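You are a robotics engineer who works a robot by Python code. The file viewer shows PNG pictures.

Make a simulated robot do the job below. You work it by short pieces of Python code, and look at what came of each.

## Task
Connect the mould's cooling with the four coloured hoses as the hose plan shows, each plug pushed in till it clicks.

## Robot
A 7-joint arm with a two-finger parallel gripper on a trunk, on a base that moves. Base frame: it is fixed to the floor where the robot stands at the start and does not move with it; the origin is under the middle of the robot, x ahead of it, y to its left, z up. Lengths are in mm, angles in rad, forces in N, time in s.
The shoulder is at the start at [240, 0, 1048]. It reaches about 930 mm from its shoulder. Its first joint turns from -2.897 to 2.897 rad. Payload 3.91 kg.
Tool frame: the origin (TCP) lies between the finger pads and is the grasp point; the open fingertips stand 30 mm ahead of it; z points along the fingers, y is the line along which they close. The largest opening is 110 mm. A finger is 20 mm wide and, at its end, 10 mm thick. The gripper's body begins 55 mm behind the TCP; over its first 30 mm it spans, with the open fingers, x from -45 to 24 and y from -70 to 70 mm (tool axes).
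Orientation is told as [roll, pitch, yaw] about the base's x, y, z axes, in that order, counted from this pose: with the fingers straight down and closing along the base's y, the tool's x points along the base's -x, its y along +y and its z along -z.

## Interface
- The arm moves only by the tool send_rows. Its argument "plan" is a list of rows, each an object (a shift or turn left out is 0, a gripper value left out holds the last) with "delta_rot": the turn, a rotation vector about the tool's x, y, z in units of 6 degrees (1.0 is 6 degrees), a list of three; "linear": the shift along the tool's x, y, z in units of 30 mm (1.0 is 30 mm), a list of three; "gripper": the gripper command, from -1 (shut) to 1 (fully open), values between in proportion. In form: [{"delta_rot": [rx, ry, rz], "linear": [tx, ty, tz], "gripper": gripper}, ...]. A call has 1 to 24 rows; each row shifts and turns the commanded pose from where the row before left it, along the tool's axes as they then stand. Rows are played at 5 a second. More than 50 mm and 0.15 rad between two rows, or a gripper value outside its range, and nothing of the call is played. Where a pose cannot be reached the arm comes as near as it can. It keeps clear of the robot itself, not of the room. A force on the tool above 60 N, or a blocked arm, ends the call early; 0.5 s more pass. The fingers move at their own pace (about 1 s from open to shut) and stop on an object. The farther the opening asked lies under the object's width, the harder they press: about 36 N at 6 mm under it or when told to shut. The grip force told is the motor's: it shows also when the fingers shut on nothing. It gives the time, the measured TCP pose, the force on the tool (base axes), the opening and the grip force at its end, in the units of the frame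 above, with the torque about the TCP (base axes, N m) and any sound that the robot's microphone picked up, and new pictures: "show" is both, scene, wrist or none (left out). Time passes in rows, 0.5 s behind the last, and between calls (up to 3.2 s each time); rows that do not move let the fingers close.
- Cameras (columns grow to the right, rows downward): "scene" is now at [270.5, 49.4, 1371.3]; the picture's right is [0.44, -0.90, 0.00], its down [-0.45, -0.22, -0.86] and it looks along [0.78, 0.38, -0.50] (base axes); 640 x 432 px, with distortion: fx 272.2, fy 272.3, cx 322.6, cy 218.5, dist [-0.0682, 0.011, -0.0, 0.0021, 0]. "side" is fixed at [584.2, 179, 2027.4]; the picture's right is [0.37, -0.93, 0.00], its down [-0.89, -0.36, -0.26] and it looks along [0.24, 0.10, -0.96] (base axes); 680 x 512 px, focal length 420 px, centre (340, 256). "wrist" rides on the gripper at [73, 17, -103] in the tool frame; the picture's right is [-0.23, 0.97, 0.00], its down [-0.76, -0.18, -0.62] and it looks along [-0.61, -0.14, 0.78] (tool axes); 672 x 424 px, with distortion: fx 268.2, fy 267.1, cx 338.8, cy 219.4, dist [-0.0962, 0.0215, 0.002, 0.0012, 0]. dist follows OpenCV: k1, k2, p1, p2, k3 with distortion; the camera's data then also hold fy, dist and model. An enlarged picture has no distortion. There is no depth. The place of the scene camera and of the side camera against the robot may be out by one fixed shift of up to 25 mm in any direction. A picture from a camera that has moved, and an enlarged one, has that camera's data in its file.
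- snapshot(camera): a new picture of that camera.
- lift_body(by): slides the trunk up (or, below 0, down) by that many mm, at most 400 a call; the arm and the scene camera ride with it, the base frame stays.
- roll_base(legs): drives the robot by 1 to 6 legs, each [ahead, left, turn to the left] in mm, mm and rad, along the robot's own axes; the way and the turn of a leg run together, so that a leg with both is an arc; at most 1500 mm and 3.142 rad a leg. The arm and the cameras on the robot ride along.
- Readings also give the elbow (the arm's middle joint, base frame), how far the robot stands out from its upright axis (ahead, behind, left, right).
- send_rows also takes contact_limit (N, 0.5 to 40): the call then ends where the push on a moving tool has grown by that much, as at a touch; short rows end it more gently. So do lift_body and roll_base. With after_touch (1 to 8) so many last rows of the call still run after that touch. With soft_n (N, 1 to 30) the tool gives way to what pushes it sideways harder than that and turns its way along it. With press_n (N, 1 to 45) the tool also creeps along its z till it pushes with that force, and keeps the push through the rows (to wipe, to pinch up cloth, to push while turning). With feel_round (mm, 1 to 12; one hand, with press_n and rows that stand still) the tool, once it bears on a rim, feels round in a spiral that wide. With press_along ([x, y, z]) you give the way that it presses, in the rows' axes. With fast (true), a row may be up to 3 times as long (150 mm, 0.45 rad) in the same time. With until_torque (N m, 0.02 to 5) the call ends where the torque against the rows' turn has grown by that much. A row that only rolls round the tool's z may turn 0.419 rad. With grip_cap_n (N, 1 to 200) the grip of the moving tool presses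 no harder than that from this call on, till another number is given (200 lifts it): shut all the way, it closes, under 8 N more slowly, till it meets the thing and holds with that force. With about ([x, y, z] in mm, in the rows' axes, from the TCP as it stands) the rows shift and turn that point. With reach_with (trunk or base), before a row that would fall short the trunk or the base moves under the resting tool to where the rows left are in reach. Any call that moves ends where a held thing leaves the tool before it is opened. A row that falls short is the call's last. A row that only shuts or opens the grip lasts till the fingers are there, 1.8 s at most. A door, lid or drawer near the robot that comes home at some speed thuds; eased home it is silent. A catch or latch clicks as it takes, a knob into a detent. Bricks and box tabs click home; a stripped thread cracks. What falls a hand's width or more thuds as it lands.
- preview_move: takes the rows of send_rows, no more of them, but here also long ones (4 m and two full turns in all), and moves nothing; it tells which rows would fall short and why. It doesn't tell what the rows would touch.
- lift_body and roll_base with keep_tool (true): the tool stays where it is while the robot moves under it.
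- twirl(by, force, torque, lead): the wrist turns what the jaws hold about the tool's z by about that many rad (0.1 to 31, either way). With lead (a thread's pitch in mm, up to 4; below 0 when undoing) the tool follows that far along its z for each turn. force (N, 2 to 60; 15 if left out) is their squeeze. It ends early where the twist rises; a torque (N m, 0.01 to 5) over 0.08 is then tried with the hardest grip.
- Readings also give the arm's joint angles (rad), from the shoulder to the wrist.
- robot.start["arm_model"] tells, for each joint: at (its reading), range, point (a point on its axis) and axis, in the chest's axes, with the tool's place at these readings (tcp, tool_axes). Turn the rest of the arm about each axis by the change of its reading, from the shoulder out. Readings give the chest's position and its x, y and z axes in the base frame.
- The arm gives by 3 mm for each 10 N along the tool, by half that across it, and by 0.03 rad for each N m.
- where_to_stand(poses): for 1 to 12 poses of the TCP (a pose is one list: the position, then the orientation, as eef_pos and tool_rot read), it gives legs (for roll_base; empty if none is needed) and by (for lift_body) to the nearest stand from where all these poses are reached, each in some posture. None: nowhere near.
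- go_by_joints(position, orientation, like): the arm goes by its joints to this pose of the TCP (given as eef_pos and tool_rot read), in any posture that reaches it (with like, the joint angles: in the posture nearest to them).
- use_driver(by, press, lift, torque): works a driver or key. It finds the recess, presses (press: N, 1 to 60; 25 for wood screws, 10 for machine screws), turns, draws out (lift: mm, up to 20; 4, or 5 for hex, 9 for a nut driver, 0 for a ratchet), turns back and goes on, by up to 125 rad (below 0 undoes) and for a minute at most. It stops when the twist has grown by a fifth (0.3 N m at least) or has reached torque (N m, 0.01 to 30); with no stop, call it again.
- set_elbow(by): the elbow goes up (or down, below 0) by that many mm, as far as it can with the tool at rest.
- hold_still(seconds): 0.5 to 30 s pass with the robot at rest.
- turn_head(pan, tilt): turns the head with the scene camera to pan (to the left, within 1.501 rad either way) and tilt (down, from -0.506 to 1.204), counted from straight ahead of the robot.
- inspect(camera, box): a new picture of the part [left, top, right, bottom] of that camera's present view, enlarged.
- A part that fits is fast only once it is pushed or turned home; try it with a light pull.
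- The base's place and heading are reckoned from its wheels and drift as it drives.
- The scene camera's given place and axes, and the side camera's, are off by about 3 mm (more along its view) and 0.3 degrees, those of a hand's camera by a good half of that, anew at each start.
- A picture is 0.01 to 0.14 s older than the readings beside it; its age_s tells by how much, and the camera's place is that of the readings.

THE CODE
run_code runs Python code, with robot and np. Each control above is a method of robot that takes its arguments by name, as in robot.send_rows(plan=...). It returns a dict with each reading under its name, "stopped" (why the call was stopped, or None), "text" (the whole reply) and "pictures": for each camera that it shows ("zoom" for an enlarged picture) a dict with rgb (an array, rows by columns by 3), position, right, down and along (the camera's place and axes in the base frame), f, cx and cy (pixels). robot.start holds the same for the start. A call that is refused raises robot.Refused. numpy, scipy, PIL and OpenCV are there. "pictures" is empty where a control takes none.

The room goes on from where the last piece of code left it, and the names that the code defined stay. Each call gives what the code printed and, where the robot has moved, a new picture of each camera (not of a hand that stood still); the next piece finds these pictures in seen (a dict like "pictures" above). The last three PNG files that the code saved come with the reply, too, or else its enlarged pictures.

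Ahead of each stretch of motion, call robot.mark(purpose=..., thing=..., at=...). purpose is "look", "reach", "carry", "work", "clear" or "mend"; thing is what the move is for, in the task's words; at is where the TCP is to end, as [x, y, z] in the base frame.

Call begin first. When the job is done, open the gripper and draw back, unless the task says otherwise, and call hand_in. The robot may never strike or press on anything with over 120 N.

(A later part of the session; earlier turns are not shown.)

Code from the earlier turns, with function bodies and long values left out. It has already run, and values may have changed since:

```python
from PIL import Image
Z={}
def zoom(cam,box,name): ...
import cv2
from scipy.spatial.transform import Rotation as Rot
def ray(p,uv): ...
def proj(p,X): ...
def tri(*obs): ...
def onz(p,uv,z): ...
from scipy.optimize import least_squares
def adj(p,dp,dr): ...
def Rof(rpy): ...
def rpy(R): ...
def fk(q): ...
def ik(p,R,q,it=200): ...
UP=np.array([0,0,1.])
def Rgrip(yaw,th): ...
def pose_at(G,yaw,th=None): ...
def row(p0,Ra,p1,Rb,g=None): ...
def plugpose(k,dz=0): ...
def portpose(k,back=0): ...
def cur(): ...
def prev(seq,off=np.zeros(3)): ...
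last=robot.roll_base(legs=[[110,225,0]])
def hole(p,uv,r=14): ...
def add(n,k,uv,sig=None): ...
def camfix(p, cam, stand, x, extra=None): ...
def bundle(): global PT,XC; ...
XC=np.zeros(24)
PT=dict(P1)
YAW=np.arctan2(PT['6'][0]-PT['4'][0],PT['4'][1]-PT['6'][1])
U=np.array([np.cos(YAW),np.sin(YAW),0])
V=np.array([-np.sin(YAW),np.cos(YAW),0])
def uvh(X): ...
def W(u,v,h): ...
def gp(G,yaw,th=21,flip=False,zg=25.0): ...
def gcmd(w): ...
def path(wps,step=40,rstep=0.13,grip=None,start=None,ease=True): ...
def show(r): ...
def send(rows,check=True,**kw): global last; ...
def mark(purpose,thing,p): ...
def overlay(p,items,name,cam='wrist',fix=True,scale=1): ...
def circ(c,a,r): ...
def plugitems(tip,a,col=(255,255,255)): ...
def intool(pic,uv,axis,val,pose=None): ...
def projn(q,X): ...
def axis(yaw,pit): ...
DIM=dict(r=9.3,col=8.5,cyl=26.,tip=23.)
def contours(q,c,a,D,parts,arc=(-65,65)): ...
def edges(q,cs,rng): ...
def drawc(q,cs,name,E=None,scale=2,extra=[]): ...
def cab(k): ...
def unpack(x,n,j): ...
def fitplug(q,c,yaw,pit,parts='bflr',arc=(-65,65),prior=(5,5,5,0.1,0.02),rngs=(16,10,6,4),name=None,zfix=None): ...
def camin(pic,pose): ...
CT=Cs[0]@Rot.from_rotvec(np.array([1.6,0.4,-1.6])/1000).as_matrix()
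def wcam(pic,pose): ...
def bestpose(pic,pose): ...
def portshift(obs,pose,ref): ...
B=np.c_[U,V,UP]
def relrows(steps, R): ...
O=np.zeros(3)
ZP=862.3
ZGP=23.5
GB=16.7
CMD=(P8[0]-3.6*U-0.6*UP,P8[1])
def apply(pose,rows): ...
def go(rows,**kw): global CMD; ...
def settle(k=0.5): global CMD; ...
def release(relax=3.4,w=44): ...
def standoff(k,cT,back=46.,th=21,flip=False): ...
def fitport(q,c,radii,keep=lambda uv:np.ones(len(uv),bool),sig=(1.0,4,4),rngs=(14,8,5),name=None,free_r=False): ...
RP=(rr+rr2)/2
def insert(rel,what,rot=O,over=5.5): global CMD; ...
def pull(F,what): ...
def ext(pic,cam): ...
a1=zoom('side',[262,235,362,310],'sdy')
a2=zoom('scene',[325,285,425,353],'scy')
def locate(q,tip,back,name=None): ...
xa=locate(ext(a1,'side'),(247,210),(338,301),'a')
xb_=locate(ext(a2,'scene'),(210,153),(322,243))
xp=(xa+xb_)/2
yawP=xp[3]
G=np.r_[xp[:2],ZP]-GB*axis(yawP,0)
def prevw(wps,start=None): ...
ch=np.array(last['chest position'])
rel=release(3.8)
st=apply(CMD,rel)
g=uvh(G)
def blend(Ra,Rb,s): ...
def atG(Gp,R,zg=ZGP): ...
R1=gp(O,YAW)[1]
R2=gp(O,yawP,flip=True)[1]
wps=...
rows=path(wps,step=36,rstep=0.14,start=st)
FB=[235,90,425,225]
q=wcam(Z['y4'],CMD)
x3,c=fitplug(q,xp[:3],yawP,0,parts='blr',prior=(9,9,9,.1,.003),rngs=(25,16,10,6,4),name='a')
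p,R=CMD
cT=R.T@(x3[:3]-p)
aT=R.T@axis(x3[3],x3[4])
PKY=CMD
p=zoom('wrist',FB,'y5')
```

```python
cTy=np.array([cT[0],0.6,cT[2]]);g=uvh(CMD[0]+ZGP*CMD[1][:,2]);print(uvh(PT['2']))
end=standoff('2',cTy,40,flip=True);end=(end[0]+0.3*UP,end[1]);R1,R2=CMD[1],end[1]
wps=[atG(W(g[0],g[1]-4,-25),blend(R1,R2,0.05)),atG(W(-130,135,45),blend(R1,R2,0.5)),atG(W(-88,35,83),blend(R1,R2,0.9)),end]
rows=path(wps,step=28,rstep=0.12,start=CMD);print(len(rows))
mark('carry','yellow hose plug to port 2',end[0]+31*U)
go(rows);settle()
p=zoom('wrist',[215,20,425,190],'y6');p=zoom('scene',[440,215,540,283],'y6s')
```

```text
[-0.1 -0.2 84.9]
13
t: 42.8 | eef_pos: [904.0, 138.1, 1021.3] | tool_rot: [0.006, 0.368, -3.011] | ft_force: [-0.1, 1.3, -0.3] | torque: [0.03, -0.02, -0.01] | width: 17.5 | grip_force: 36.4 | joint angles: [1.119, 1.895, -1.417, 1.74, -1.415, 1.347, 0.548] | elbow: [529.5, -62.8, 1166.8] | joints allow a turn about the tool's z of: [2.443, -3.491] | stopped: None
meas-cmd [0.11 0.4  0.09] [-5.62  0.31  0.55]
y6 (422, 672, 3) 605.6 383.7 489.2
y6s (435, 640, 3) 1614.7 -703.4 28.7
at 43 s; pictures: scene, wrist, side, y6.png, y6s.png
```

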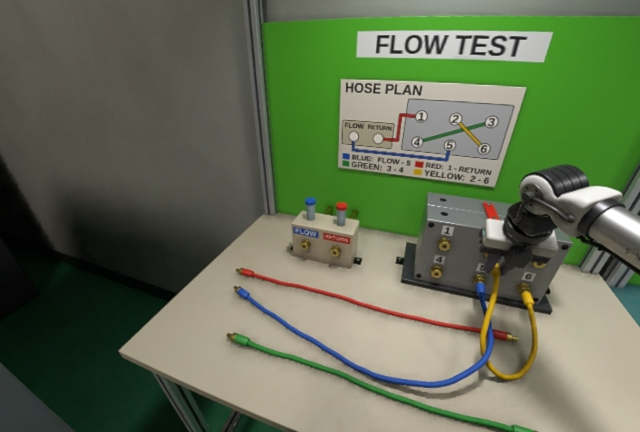

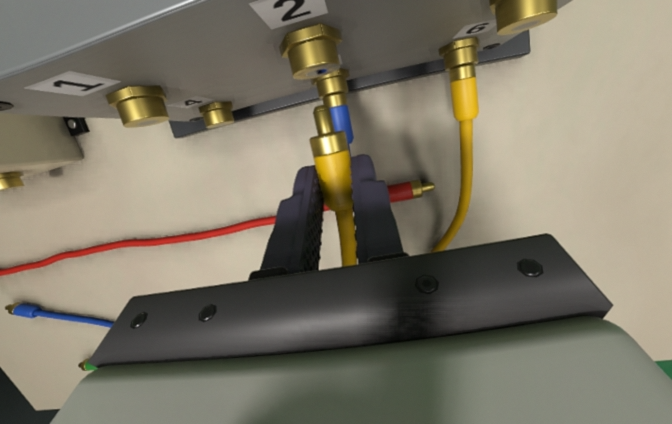

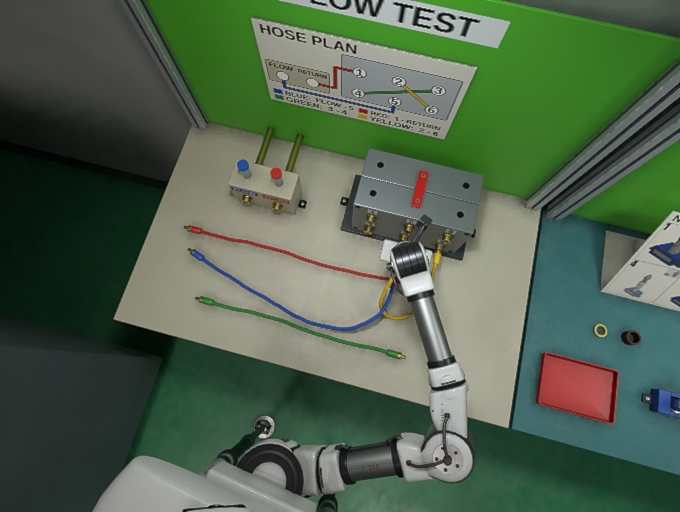

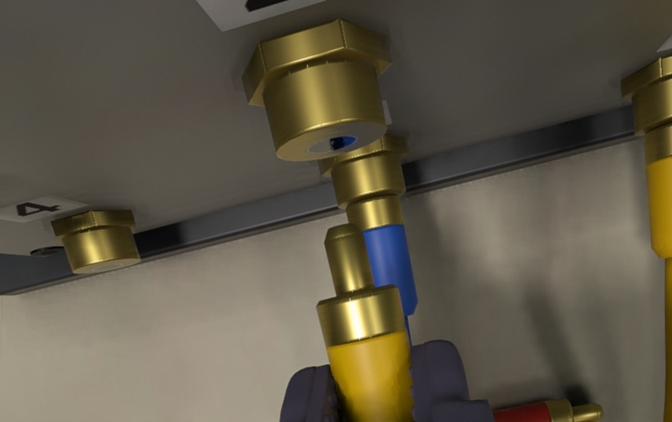

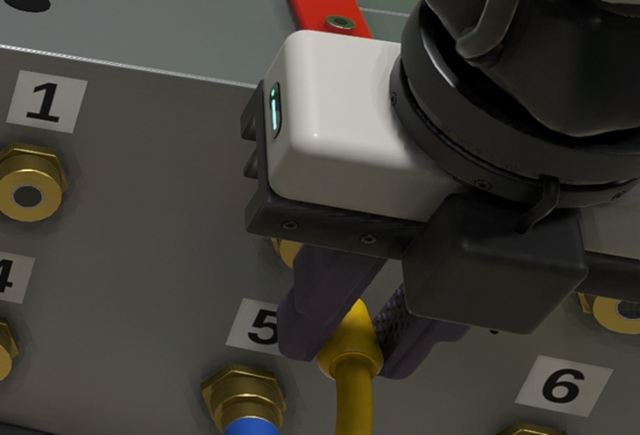

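```python
for n,bx in [('y6_2',[255,12,385,94]),('y6_1',[85,68,197,138]),('y6_p',[265,95,395,177])]: Z[n]=robot.inspect(camera='wrist',box=bx)['pictures']['zoom']
def portcont(q,c,r=None):
    r=r or RP[1];t=np.linspace(0,2*np.pi,48,endpoint=False)[:,None]
    v=q['position']-c;e2=v-U*(v@U);d=np.linalg.norm(e2);e2/=d;e1=np.cross(U,e2);al=np.arccos(r/d);s=np.linspace(1.5,9,12)[:,None]
    return [c+r*(np.cos(t)*V+np.sin(t)*UP),c+s*U+r*(np.cos(al)*e2+np.sin(al)*e1),c+s*U+r*(np.cos(al)*e2-np.sin(al)*e1)]
def fitports(items,pose,sig=(4,4,4),rngs=(22,14,8,5,4),rsig=0.004):
    qs=[(wcam(Z[n],pose),k) for n,k in items];ref=PT[items[0][1]];x=np.zeros(6)
    f=lambda x,q,k:portcont(q,ref+Rot.from_rotvec(x[3:]).as_matrix()@(PT[k]-ref)+B@x[:3])
    for rng in rngs:
        ED=[edges(q,f(x,q,k),rng) for q,k in qs]
        s=least_squares(lambda x:np.r_[x[:3]/np.array(sig),x[3:]/rsig,np.concatenate([Wt*((projn(q,np.vstack(f(x,q,k)))-E)*N).sum(1)/2 for (q,k),(E,N,Wt) in zip(qs,ED)])],x,loss='cauchy',x_scale='jac');x=s.x
    ims=[drawc(q,f(x,q,k),None,E[0],scale=1) for (q,k),E in zip(qs,ED)]
    print('port shift',x[:3],x[3:]*1000,'sd',np.sqrt(np.diag(np.linalg.inv(s.jac.T@s.jac)))[:3])
    return ref+B@x[:3],ims
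c2,ims=fitports([('y6_2','2'),('y6_1','1')],CMD)
p,R=CMD;aw=R@aT;q=wcam(Z['y6_p'],CMD)
xg,c=fitplug(q,p+R@cTy,np.arctan2(aw[1],aw[0]),np.arcsin(aw[2]),parts='b',arc=(-65,65),prior=(0.7,0.7,0.3,.01,.005),rngs=(10,6,4));print('in tool',R.T@(xg[:3]-p),c)
a=axis(*xg[3:]);ex=[circ(xg[:3]+s*a,a,r) for s,r in [(8.9,9.44),(10,4.4),(21,4.4),(24,3)]]
ims.append(drawc(q,contours(q,xg[:3],a,DIM,'blr'),None,scale=1,extra=ex))
q=wcam(Z['y5'],PKY);p,R=PKY;a=R@aT;c=p+R@cTy
ims.append(drawc(q,contours(q,c,a,DIM,'blr'),None,scale=1,extra=[circ(c+s*a,a,r) for s,r in [(8.9,9.44),(10,4.4),(21,4.4),(24,3)]]))
Image.fromarray(np.vstack([np.hstack(ims[:2]),np.hstack(ims[2:])])).save('a.png')
print('plug rel port',(xg[:3]-c2)@B,axis(*xg[3:])@B*1000)
```

```text
port shift [ 0.6  -1.33 -0.16] [-0.05 -0.01  2.11] sd [0.08 0.05 0.32]
in tool [12.87  0.45 27.97] 2.3889214878272718
plug rel port [-40.67   1.62   0.51] [999.99   2.21  -2.8 ]
at 43 s; pictures: a.png
```

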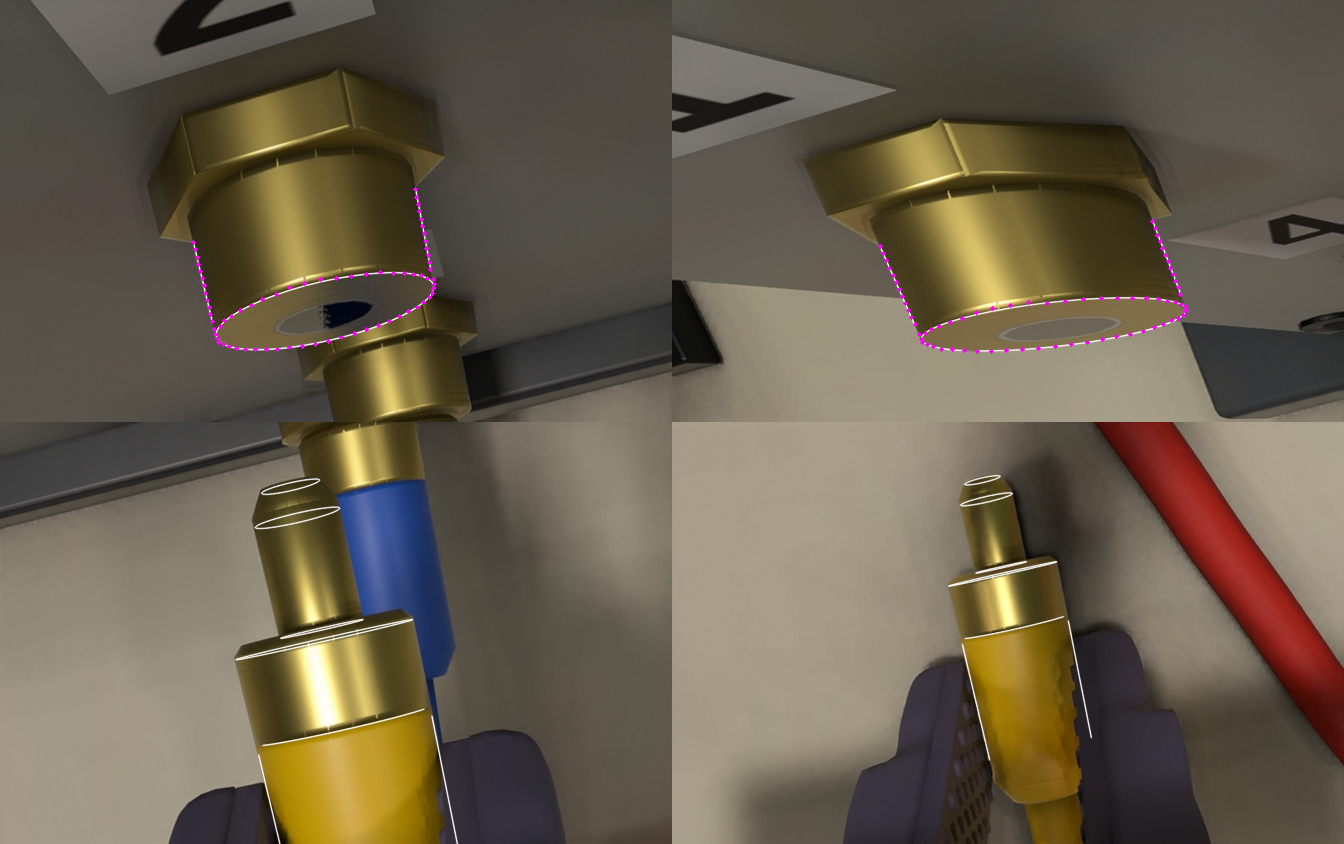

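```python
SEAT=np.array([-9.6,0.,0.])
r,F=insert((xg[:3]-c2)@B,'yellow plug into port 2')
if 'snap' in r['text'] and not r['stopped']: F=pull(F,'yellow plug in port 2')
p=zoom('wrist',[235,60,425,195],'y7')
```

```text
t: 45.7 | eef_pos: [935.0, 140.7, 1019.7] | tool_rot: [0.002, 0.35, -3.011] | ft_force: [-18.5, -1.9, -2.1] | torque: [-0.02, 0.38, 0.0] | width: 17.5 | grip_force: 36.7 | joint angles: [1.026, 1.888, -1.452, 1.607, -1.414, 1.367, 0.499] | elbow: [555.6, -50.2, 1165.2] | joints allow a turn about the tool's z of: [2.443, -3.491] | heard: snap | stopped: None
moved [30.46 -1.25 -1.44] wanted [31.07 -1.62 -0.51] F [-18.59   0.47  -2.1 ]
t: 46.7 | eef_pos: [935.1, 141.0, 1019.3] | tool_rot: [-0.001, 0.372, -3.013] | ft_force: [8.9, 1.5, -3.1] | torque: [0.01, -0.11, -0.02] | width: 17.5 | grip_force: 35.9 | joint angles: [1.047, 1.887, -1.445, 1.637, -1.426, 1.342, 0.513] | elbow: [553.7, -48.9, 1163.2] | joints allow a turn about the tool's z of: [2.443, -3.491] | stopped: None
pull moved [ 0.14  0.28 -0.4 ] F [ 9.02  0.36 -3.1 ]
y7 (422, 672, 3) 784.8 364.4 494.2
at 47 s; pictures: scene, wrist, side, y7.png
```

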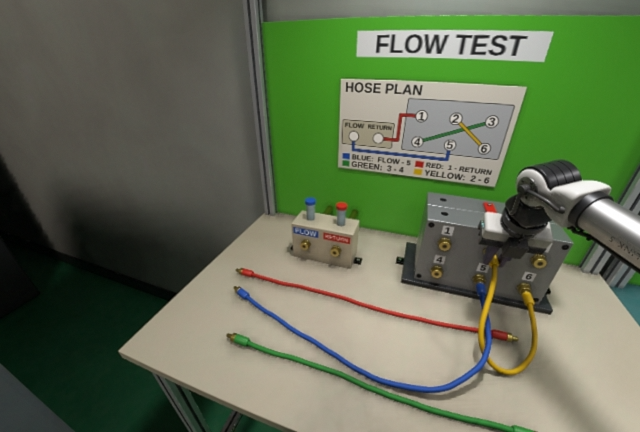

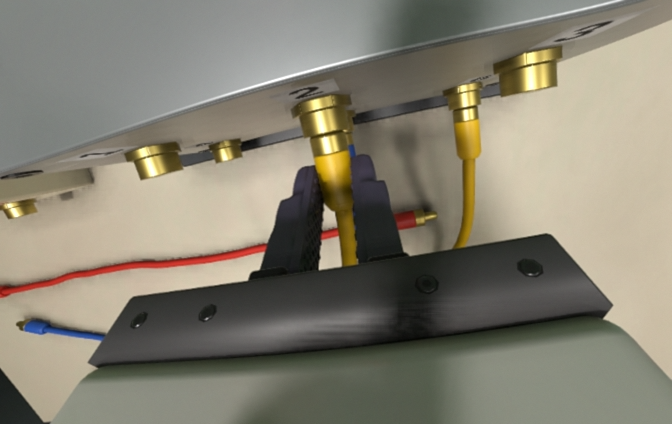

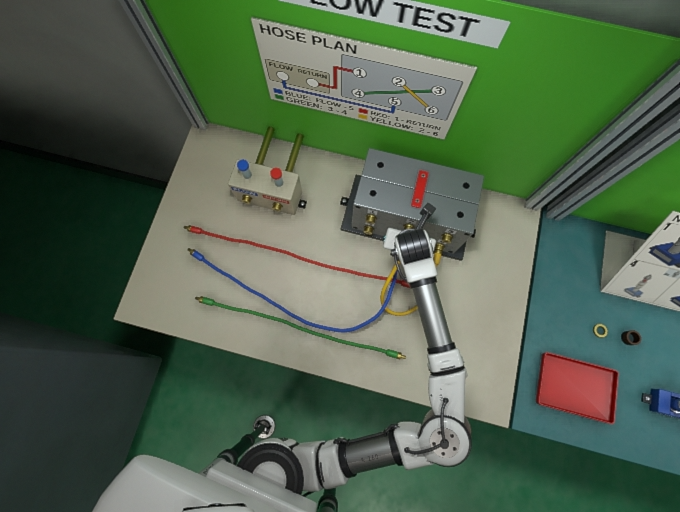

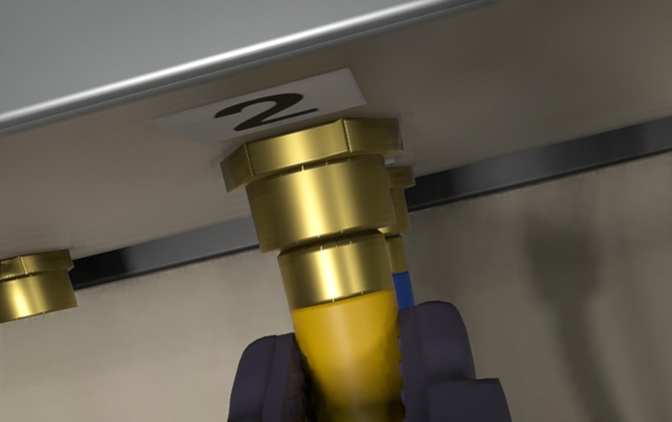

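```python
POS2=bestpose(Z['y7'],cur())
h1=zoom('side',[385,185,475,253],'h1')
S0=(np.array([521.3,57.0,1237.0]),Rof([0.001,0,-0.002]))
def box_edges(c,Rb,lo,hi):
    import itertools
    cs=np.array(list(itertools.product(*zip(lo,hi))));E=[]
    for i in range(8):
        for j in range(i+1,8):
            if (cs[i]!=cs[j]).sum()==1:E.append(np.array([c+Rb@cs[i],c+Rb@cs[j]]))
    return E
def housing(pose,lo=(-21,-21,-30),hi=(21,21,0),t=np.array([73,17,-103.])):
    p,R=pose;return box_edges(p+R@t,R@CT,lo,hi)
i1=drawc(ext(h1,'side'),housing(POS2),None,scale=1)
q=camfix(Z['a'],'scene',1,XC);i2=drawc(q,housing(S0),None,scale=1)
Image.fromarray(i1).save('h1.png');Image.fromarray(cv2.resize(i2[60:300,130:400],None,fx=3,fy=3,interpolation=cv2.INTER_CUBIC)).save('b.png')
g1=zoom('side',[170,265,270,340],'sdg')
```

```text
h1 (512, 680, 3) 3164.1 -337.6 534.6
sdg (512, 680, 3) 2857.6 1156.0 -60.2
at 47 s; pictures: h1.png, b.png, sdg.png
```

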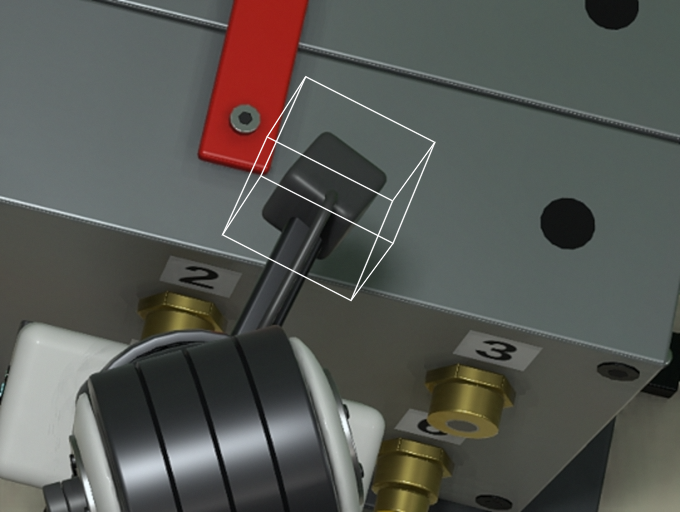

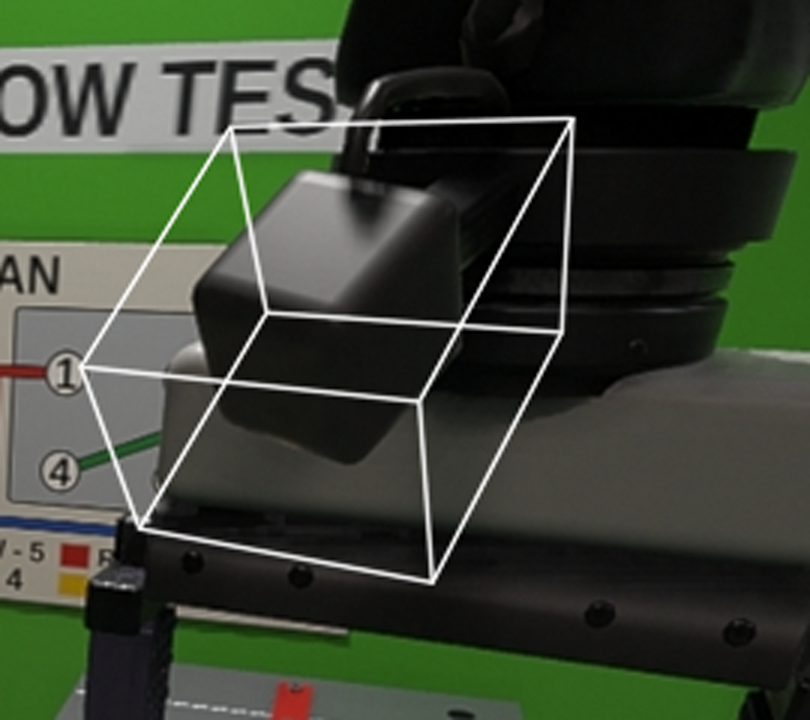

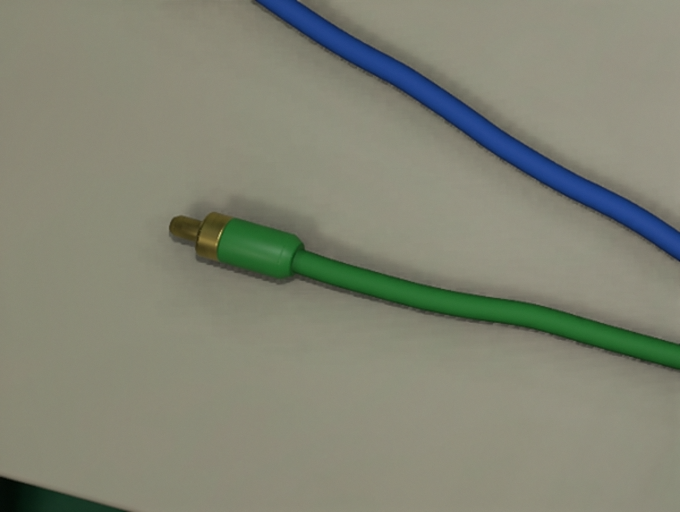

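```python
xp=locate(ext(g1,'side'),(169,227),(298,261));yawP=xp[3];G=np.r_[xp[:2],ZP]-(GB+1.0)*axis(yawP,0);g=uvh(G)
THG=26;zgG=(884.4-ZP)/np.cos(np.radians(THG))
rel=release(3.6);st=apply(CMD,rel);R1=st[1];R2=gp(O,yawP,THG,True)[1]
wps=[atG(W(-44,0,85+36),R1),atG(W(-100,80,125),blend(R1,R2,0.2)),atG(W(g[0]+20,g[1]-70,30),blend(R1,R2,0.9)),atG(G+28*UP,R2,zgG),atG(G,R2,zgG)]
rows=path(wps,step=40,rstep=0.14,start=st);print(len(rows))
print(prevw([wps[0],wps[2],wps[-1],atG(G+60*UP,R2),standoff('4',np.array([13,0,30.]),46,THG,True),standoff('4',np.array([13,0,30.]),3,THG,True)]))
mark('clear','yellow plug in port 2',wps[0][0])
go(rel+rows[:1])
mark('reach','green hose, left plug',wps[-1][0])
r=go(rows[1:]);settle()
p=zoom('wrist',FB,'g1')
q=wcam(Z['g1'],CMD);x3,c=fitplug(q,xp[:3]-2.8*axis(yawP,0),yawP,0,parts='blr',prior=(9,9,9,.1,.003),rngs=(22,16,10,6,4),name='a');print(x3,c,xp)
p,R=CMD;cT=R.T@(x3[:3]-p);aT=R.T@axis(x3[3],x3[4]);print('in tool',cT,aT*1000);PKY=CMD
```

```text
len 55.5 by ends [614.51 599.18 862.3 ] 1.705 fit [615.83 598.21 862.3 ] 1.684 2.7 uv [-290.21  493.7   -52.09]
18
every row is in reach
t: 48.0 | eef_pos: [928.7, 139.5, 1038.2] | tool_rot: [0.002, 0.365, -3.011] | ft_force: [-0.3, 0.8, -0.2] | torque: [-0.01, -0.02, -0.04] | width: 44.4 | grip_force: 0.1 | joint angles: [1.052, 1.911, -1.419, 1.63, -1.398, 1.374, 0.504] | elbow: [551.1, -55.2, 1171.9] | joints allow a turn about the tool's z of: [2.443, -3.491] | stopped: None
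t: 51.7 | eef_pos: [619.4, 570.6, 884.8] | tool_rot: [-0.005, 0.455, -1.459] | ft_force: [-0.4, -0.3, -0.7] | torque: [0.0, 0.0, 0.0] | width: 44.4 | grip_force: 0.0 | joint angles: [0.379, 1.714, -1.58, 2.229, -1.541, 1.026, 0.187] | elbow: [693.9, 126.3, 1098.6] | joints allow a turn about the tool's z of: [2.793, -3.142] | stopped: None
meas-cmd [0.83 0.47 0.68] [2.05 3.24 0.6 ]
g1 (422, 672, 3) 802.7 364.6 405.6
[617.49 594.23 864.42   1.68  -0.  ] 6.950564747337685 [615.83 598.21 862.3    1.68  -0.  ]
in tool [12.73  0.83 28.83] [898.08  -0.39 439.83]
at 52 s; pictures: scene, wrist, side, g1.png, a.png
```

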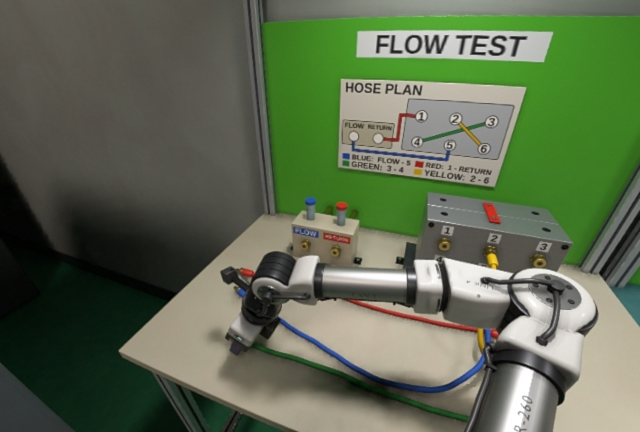

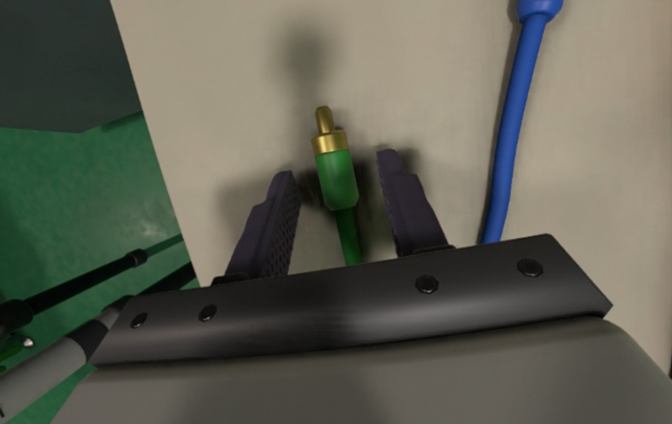

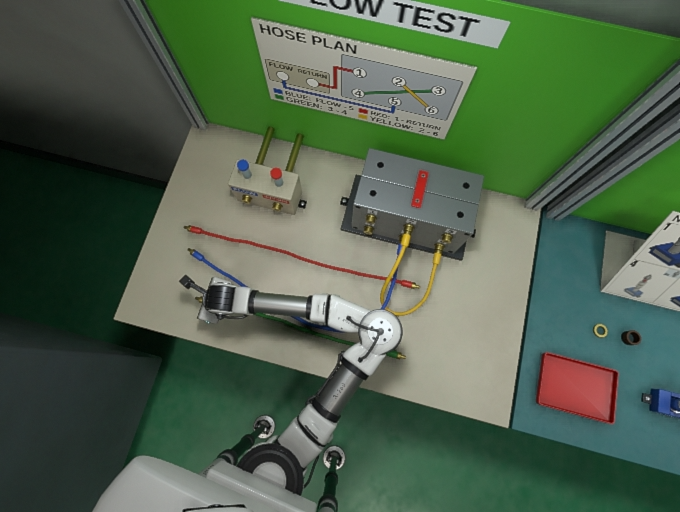

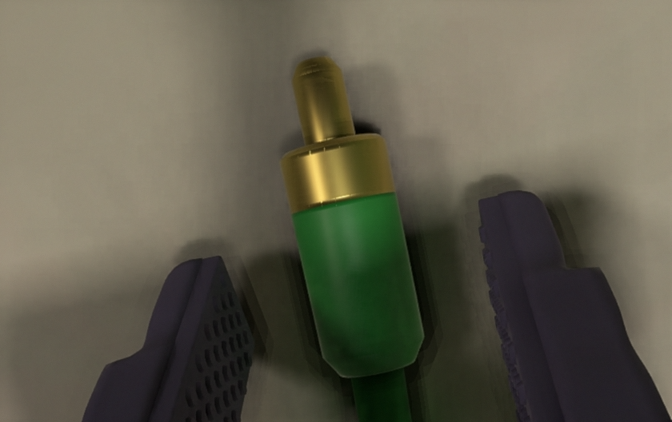

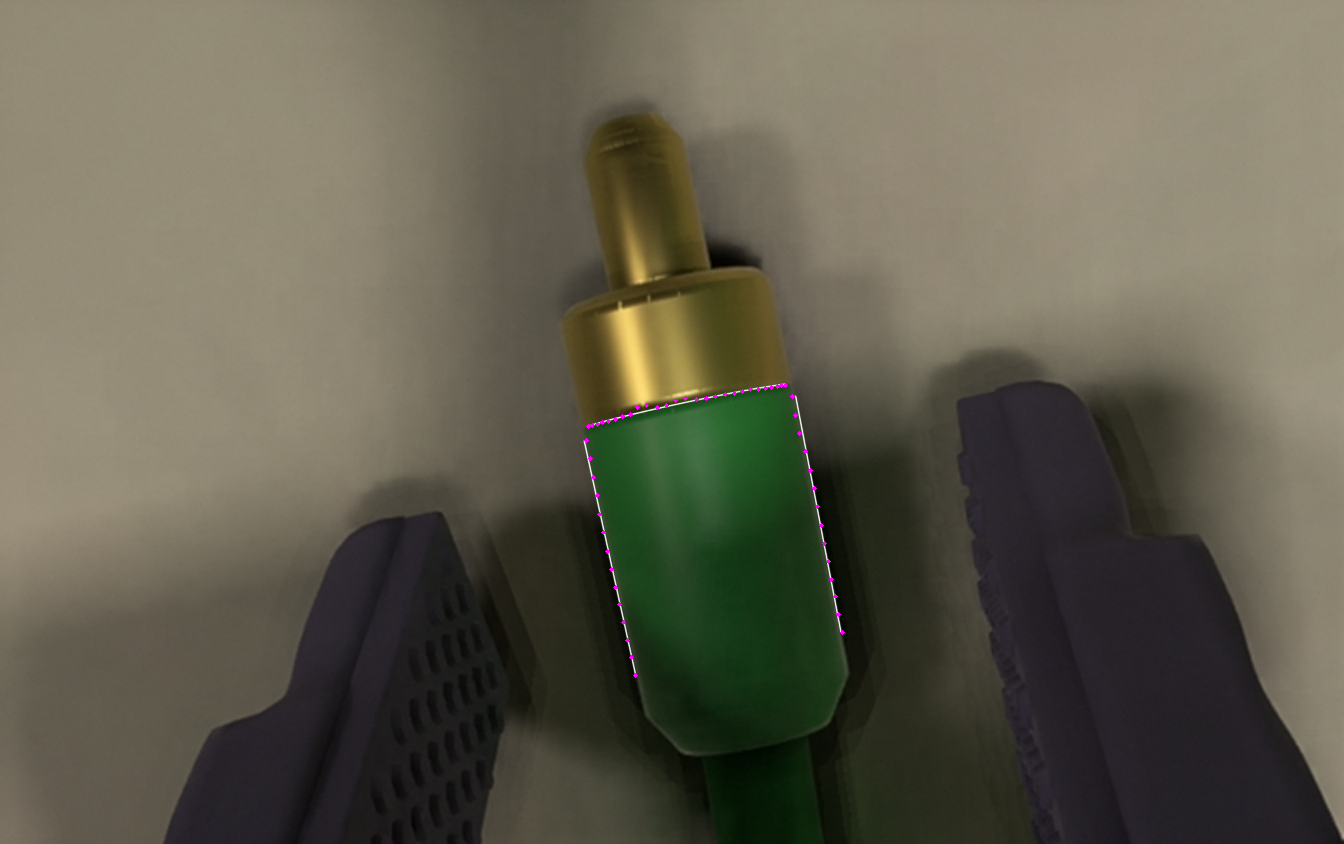

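```python
def onplane(q,c,z): o=q['position'];return o+(c-o)*(z-o[2])/(c[2]-o[2])
p,R=CMD;cT=R.T@(onplane(q,x3[:3],863.1)-p);print(cT)
r=go([{'gripper':-1}],check=False);assert 15<r['width']<20
cTy=np.array([cT[0],0.5,cT[2]]);g=uvh(CMD[0]+zgG*CMD[1][:,2])
end=standoff('4',cTy,42,THG,True);end=(end[0]-0.8*V,end[1]);R1,R2=CMD[1],end[1]
wps=[atG(W(g[0]+4,g[1]-1,-24),blend(R1,R2,0.05),zgG),atG(W(-195,400,12),blend(R1,R2,0.45),zgG),atG(W(-115,235,12),blend(R1,R2,0.82),zgG),atG(W(-78,130,3),blend(R1,R2,0.97),zgG),end]
rows=path(wps,step=32,rstep=0.12,start=CMD);print(len(rows))
mark('carry','green hose plug to port 4',end[0]+32*U)
go(rows);settle()
p=zoom('wrist',[215,20,425,190],'g2')
```

```text
[12.19  0.67 30.05]
t: 52.7 | eef_pos: [619.5, 570.4, 885.2] | tool_rot: [-0.005, 0.455, -1.459] | ft_force: [1.1, -0.1, 0.0] | mean force: [0.09, -0.04, 0.14] | torque: [-0.02, -0.01, -0.01] | width: 16.8 | grip_force: 35.7 | joint angles: [0.38, 1.716, -1.58, 2.229, -1.541, 1.028, 0.187] | elbow: [693.9, 126.3, 1098.6] | joints allow a turn about the tool's z of: [2.793, -3.142] | stopped: None
18
t: 56.8 | eef_pos: [886.2, 236.8, 935.6] | tool_rot: [0.004, 0.459, -3.015] | ft_force: [-0.6, 0.8, -0.7] | torque: [0.01, 0.02, 0.0] | width: 16.8 | grip_force: 35.8 | joint angles: [1.011, 1.859, -1.566, 1.984, -1.67, 1.171, 0.93] | elbow: [564.2, -48.2, 1149.0] | joints allow a turn about the tool's z of: [2.094, -3.84] | stopped: None
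meas-cmd [-1.16  1.57 -0.07] [-3.54 -4.81 -2.23]
g2 (422, 672, 3) 605.6 383.7 489.2
at 57 s; pictures: scene, wrist, side, g2.png
```

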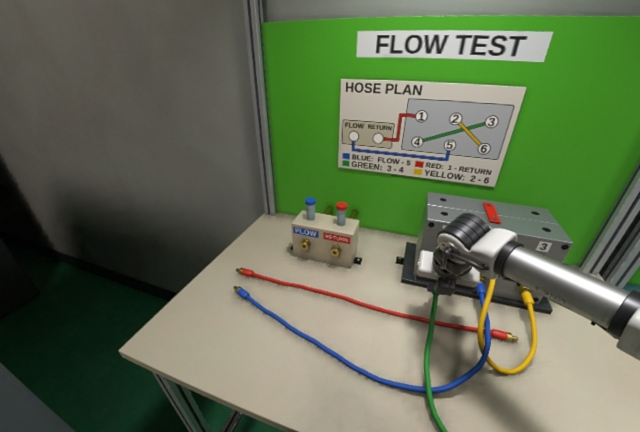

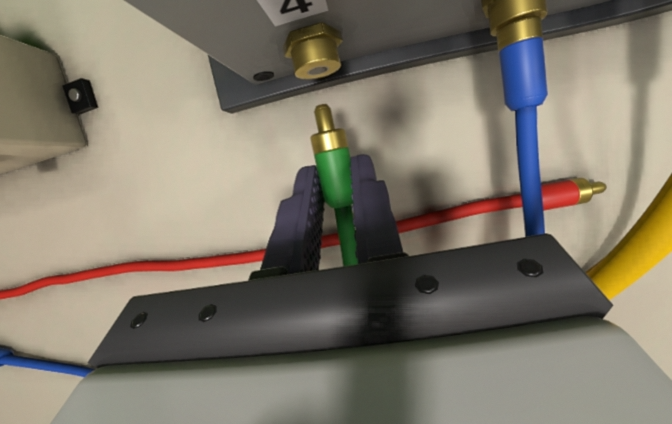

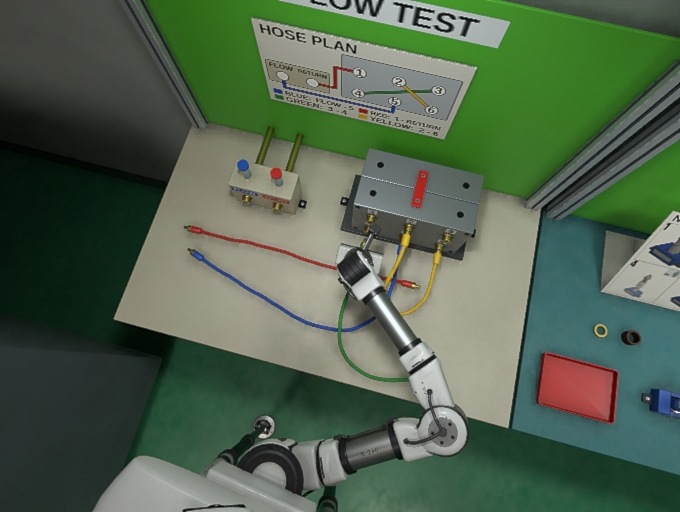

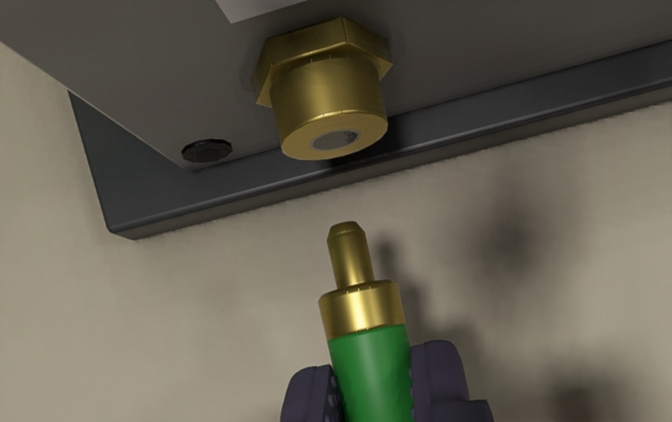

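```python
for n,bx in [('g2_4',[255,12,385,94]),('g2_5',[465,10,600,120]),('g2_p',[265,95,395,177]),('g2_f',FB)]: Z[n]=robot.inspect(camera='wrist',box=bx)['pictures']['zoom']
c2,ims=fitports([('g2_4','4')],CMD,sig=(4,4,1.0))
p,R=CMD;aw=R@aT;q=wcam(Z['g2_p'],CMD)
def nip(c,a): return [circ(c+s*a,a,r) for s,r in [(8.9,9.44),(10,4.4),(21,4.4),(24,3)]]
xg,c=fitplug(q,p+R@cTy,np.arctan2(aw[1],aw[0]),np.arcsin(aw[2]),parts='b',arc=(-65,65),prior=(0.7,0.7,0.3,.01,.005),rngs=(14,10,6,4));print('in tool',R.T@(xg[:3]-p),c)
a=axis(*xg[3:]);ims.append(drawc(q,contours(q,xg[:3],a,DIM,'blr'),None,scale=1,extra=nip(xg[:3],a)))
q=wcam(Z['g2_f'],CMD);ims.append(drawc(q,contours(q,xg[:3],a,DIM,'blr'),None,scale=1,extra=nip(xg[:3],a)+[circ(xg[:3]-32*a,a,7)]))
q=wcam(Z['g1'],PKY);p,R=PKY;a=R@aT;c=p+R@cT
ims.append(drawc(q,contours(q,c,a,DIM,'blr'),None,scale=1,extra=nip(c,a)+[circ(c-32*a,a,7)]))
Image.fromarray(np.vstack([np.hstack(ims[:2]),np.hstack(ims[2:])])).save('a.png')
print('plug rel port',(xg[:3]-c2)@B,axis(*xg[3:])@B*1000)
q=wcam(Z['g2_5'],CMD);xb5,c=fitplug(q,PT['5']-9.6*U-1*V,YAW,0,parts='blr',prior=(9,9,9,.01,.003),name='b');print('blue in 5',uvh(xb5[:3]),c)
```

```text
port shift [ 0.34 -1.85 -0.64] [0. 0. 0.] sd [0.18 0.08 0.51]
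in tool [12.98  0.72 30.43] 0.9636698195719127
plug rel port [-42.     1.56   0.67] [999.99   3.31  -0.02]
blue in 5 [-8.93 -2.98 -2.23] 0.5357425247350909
at 57 s; pictures: a.png, b.png
```

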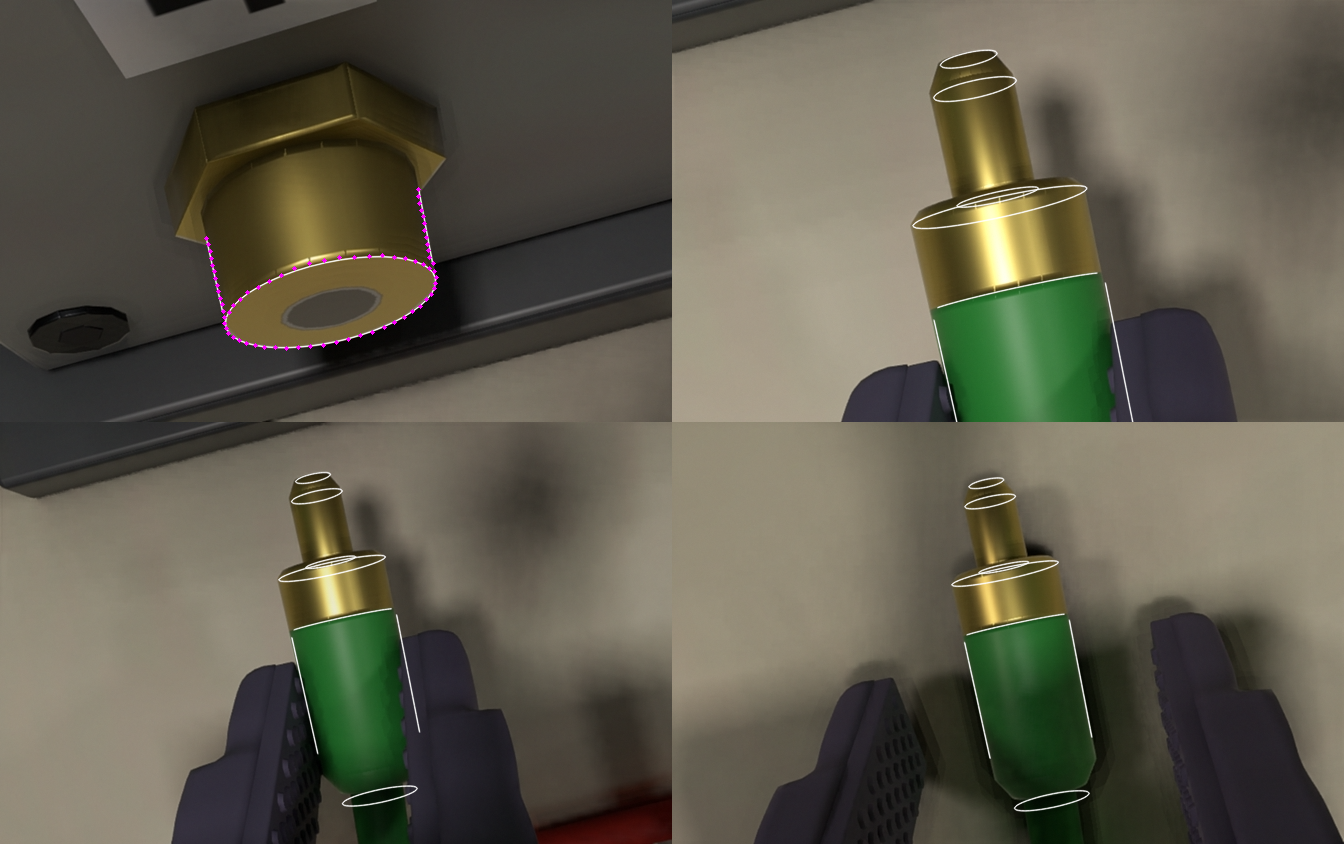

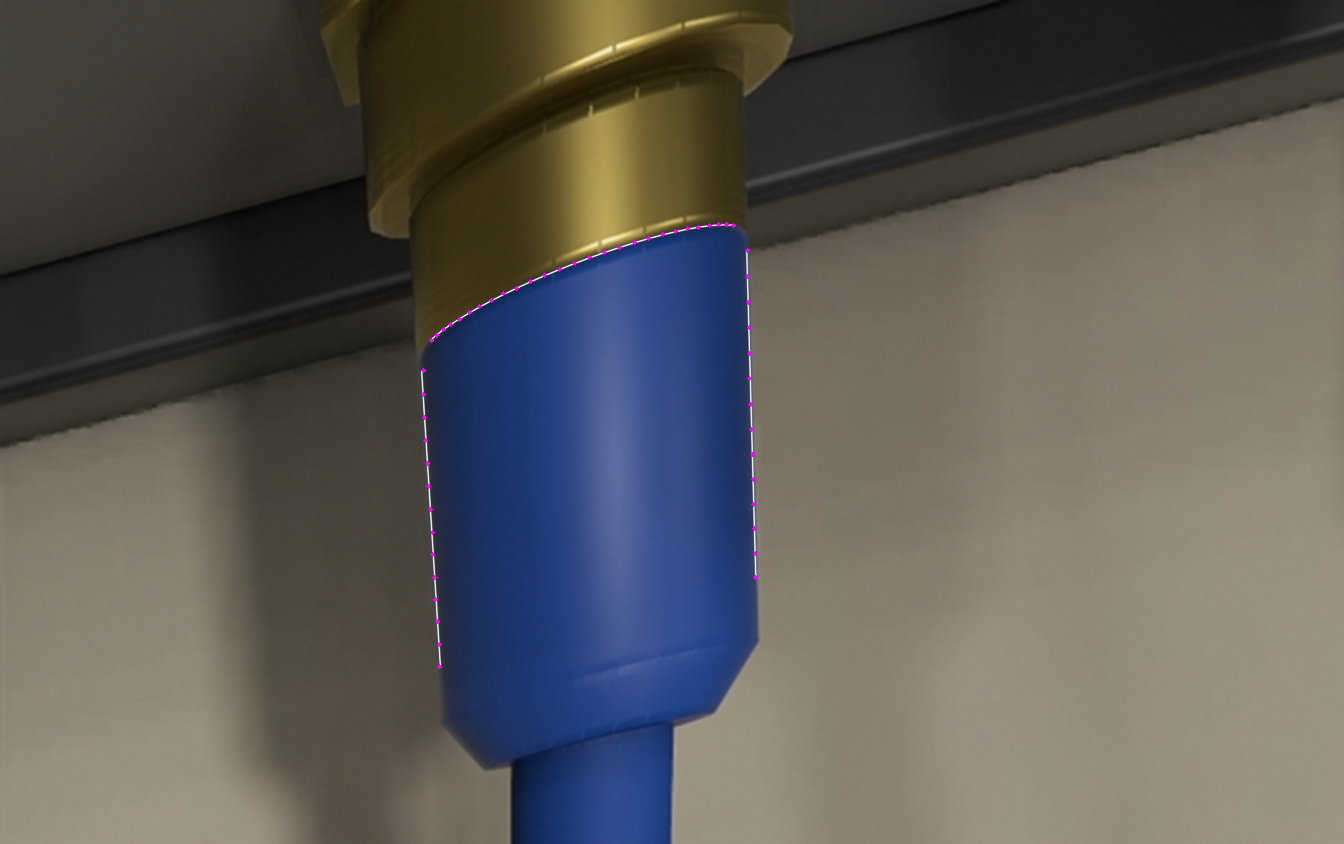

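```python
rel_=(xg[:3]-c2)@B;rel_[2]=0.4
r,F=insert(rel_,'green plug into port 4')
if 'snap' in r['text'] and not r['stopped']: F=pull(F,'green plug in port 4')
p=zoom('wrist',[235,60,425,195],'g3')
```

```text
t: 60.0 | eef_pos: [919.3, 240.1, 936.2] | tool_rot: [-0.001, 0.441, -3.017] | ft_force: [-17.7, -2.2, 2.0] | torque: [-0.04, 0.33, -0.04] | width: 16.8 | grip_force: 35.4 | joint angles: [0.935, 1.841, -1.585, 1.852, -1.644, 1.178, 0.859] | elbow: [589.4, -35.0, 1141.8] | joints allow a turn about the tool's z of: [2.094, -3.84] | heard: snap | stopped: None
moved [32.1  -0.43  0.17] wanted [32.4  -1.56 -0.4 ] F [-17.84   0.07   2.  ]
t: 60.8 | eef_pos: [918.1, 238.9, 935.2] | tool_rot: [-0.002, 0.466, -3.013] | ft_force: [8.9, 3.7, 0.0] | torque: [0.09, -0.2, 0.07] | width: 16.8 | grip_force: 36.2 | joint angles: [0.955, 1.841, -1.583, 1.88, -1.669, 1.159, 0.874] | elbow: [579.6, -38.5, 1143.1] | joints allow a turn about the tool's z of: [2.094, -3.84] | stopped: None
pull moved [-1.34 -1.04 -1.  ] F [9.3  2.54 0.  ]
g3 (422, 672, 3) 784.8 364.4 494.2
at 61 s; pictures: scene, wrist, side, g3.png
```

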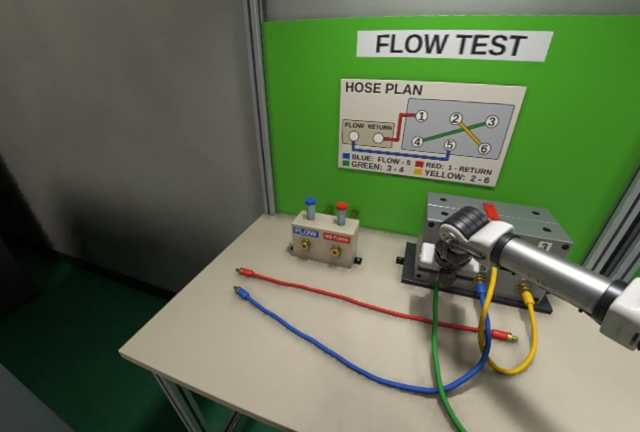

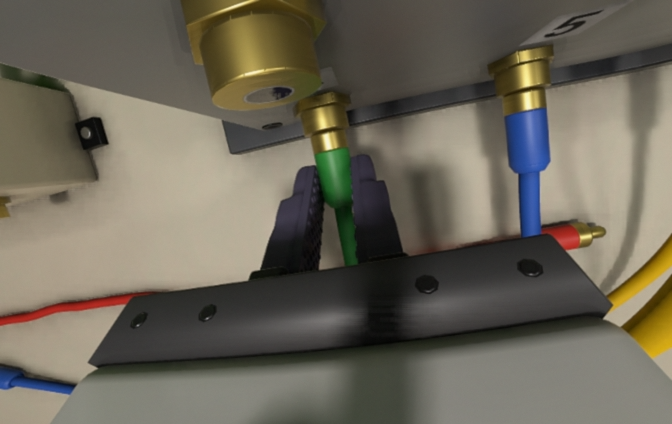

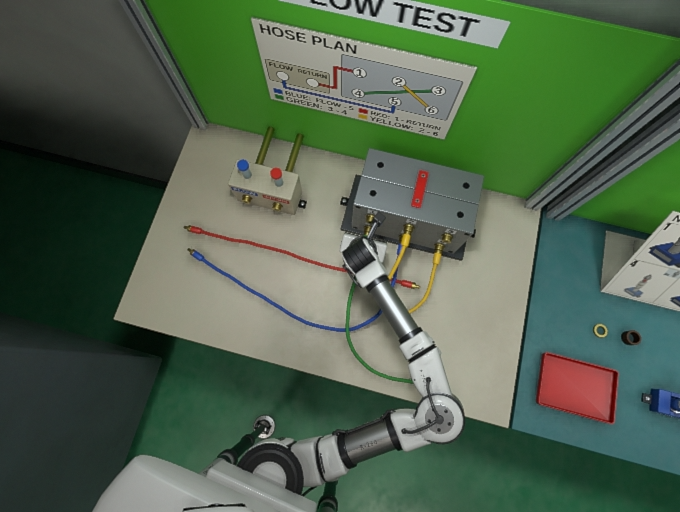

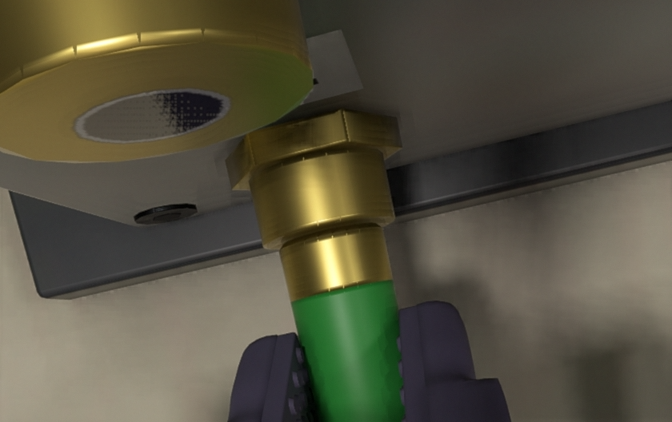

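```python
g4=zoom('side',[330,290,490,410],'sdg2')
q=ext(g4,'side')
im=g4['rgb'].astype(int);m=(im[...,1]>im[...,0]+35)&(im[...,1]>im[...,2]+35)&(im[...,1]>85)
for uv in [(0,0)]:pass
edge=[uvh(onz(ext(robot.start['pictures']['side'],'side'),uv,853)) for uv in [(114,319),(510,427)]];print(edge)
qq=ext(seen['side'],'side')
for uv,z in [((352,290),905),((348,315),885),((349,335),868),((357,354),858),((372,369),858),((392,378),858),((411,381),858)]:print(uv,uvh(onz(qq,uv,z)))
```

```text
sdg2 (512, 680, 3) 1786.0 42.5 -143.5
[array([-402.94,  717.52,  -61.39]), array([-397.89, -383.05,  -61.39])]
(352, 290) [-164.66  102.06   -9.39]
(348, 315) [-229.84   95.73  -29.39]
(349, 335) [-279.15   79.68  -46.39]
(357, 354) [-321.59   46.1   -56.39]
(372, 369) [-349.1    -2.26  -56.39]
(392, 378) [-357.84  -59.1   -56.39]
(411, 381) [-352.31 -109.53  -56.39]
at 61 s; pictures: sdg2.png
```

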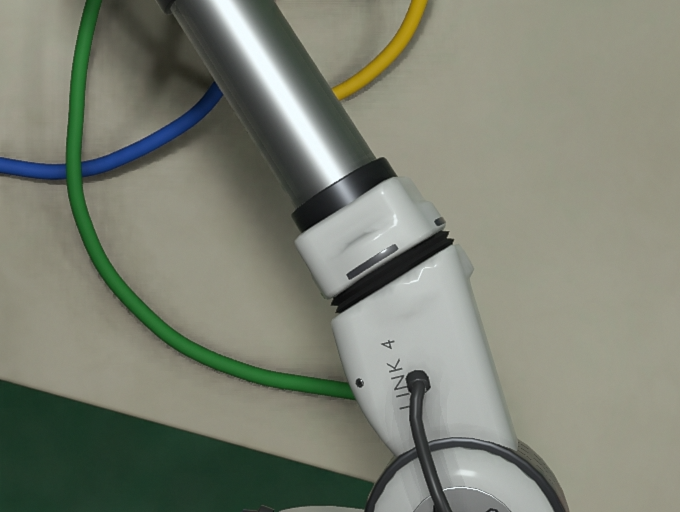

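```python
yawP=YAW-np.radians(82);G=W(-346,-153,ZP-PT['5'][2]);g=uvh(G)
rel=release(3.7);st=apply(CMD,rel);R1=st[1];R2=gp(O,yawP,21,True)[1]
wps=[atG(W(-46,100,36),R1,zgG),atG(W(-130,90,72),blend(R1,R2,0.15)),atG(W(-290,-60,50),blend(R1,R2,0.75)),atG(G+55*UP,R2)]
rows=path(wps,step=38,rstep=0.135,start=st);print(len(rows))
cTx=np.array([13,0,28.])
t=prevw([wps[0],wps[2],wps[-1],atG(G,R2),atG(G+60*UP,R2),standoff('3',cTx,46,21,True),standoff('3',cTx,3,21,True)]);print(t);assert 'every row' in t
mark('clear','green plug in port 4',wps[0][0])
go(rel+rows[:1])
mark('reach','green hose, free plug',atG(G,R2)[0])
r=go(rows[1:]);settle()
p=zoom('wrist',[215,20,465,220],'g5')
```

```text
15
every row is in reach
t: 62.1 | eef_pos: [911.2, 236.4, 953.7] | tool_rot: [0.001, 0.455, -3.019] | ft_force: [0.1, 0.7, 0.0] | torque: [0.01, 0.01, 0.0] | width: 44.3 | grip_force: 0.0 | joint angles: [0.967, 1.864, -1.552, 1.885, -1.63, 1.189, 0.869] | elbow: [574.1, -39.8, 1148.9] | joints allow a turn about the tool's z of: [2.094, -3.84] | stopped: None
t: 65.3 | eef_pos: [641.8, -44.0, 939.8] | tool_rot: [0.0, 0.361, 1.843] | ft_force: [-0.2, 0.5, 0.4] | torque: [0.01, 0.01, 0.01] | width: 44.3 | grip_force: 0.1 | joint angles: [1.845, 1.831, -1.41, 2.337, -1.625, 1.59, 1.815] | elbow: [289.3, -119.3, 1145.7] | joints allow a turn about the tool's z of: [1.222, -4.712] | stopped: None
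meas-cmd [ 1.12 -2.31  0.1 ] [4.46 1.07 4.2 ]
g5 (422, 672, 3) 521.4 334.3 421.2
at 65 s; pictures: scene, wrist, side, g5.png
```

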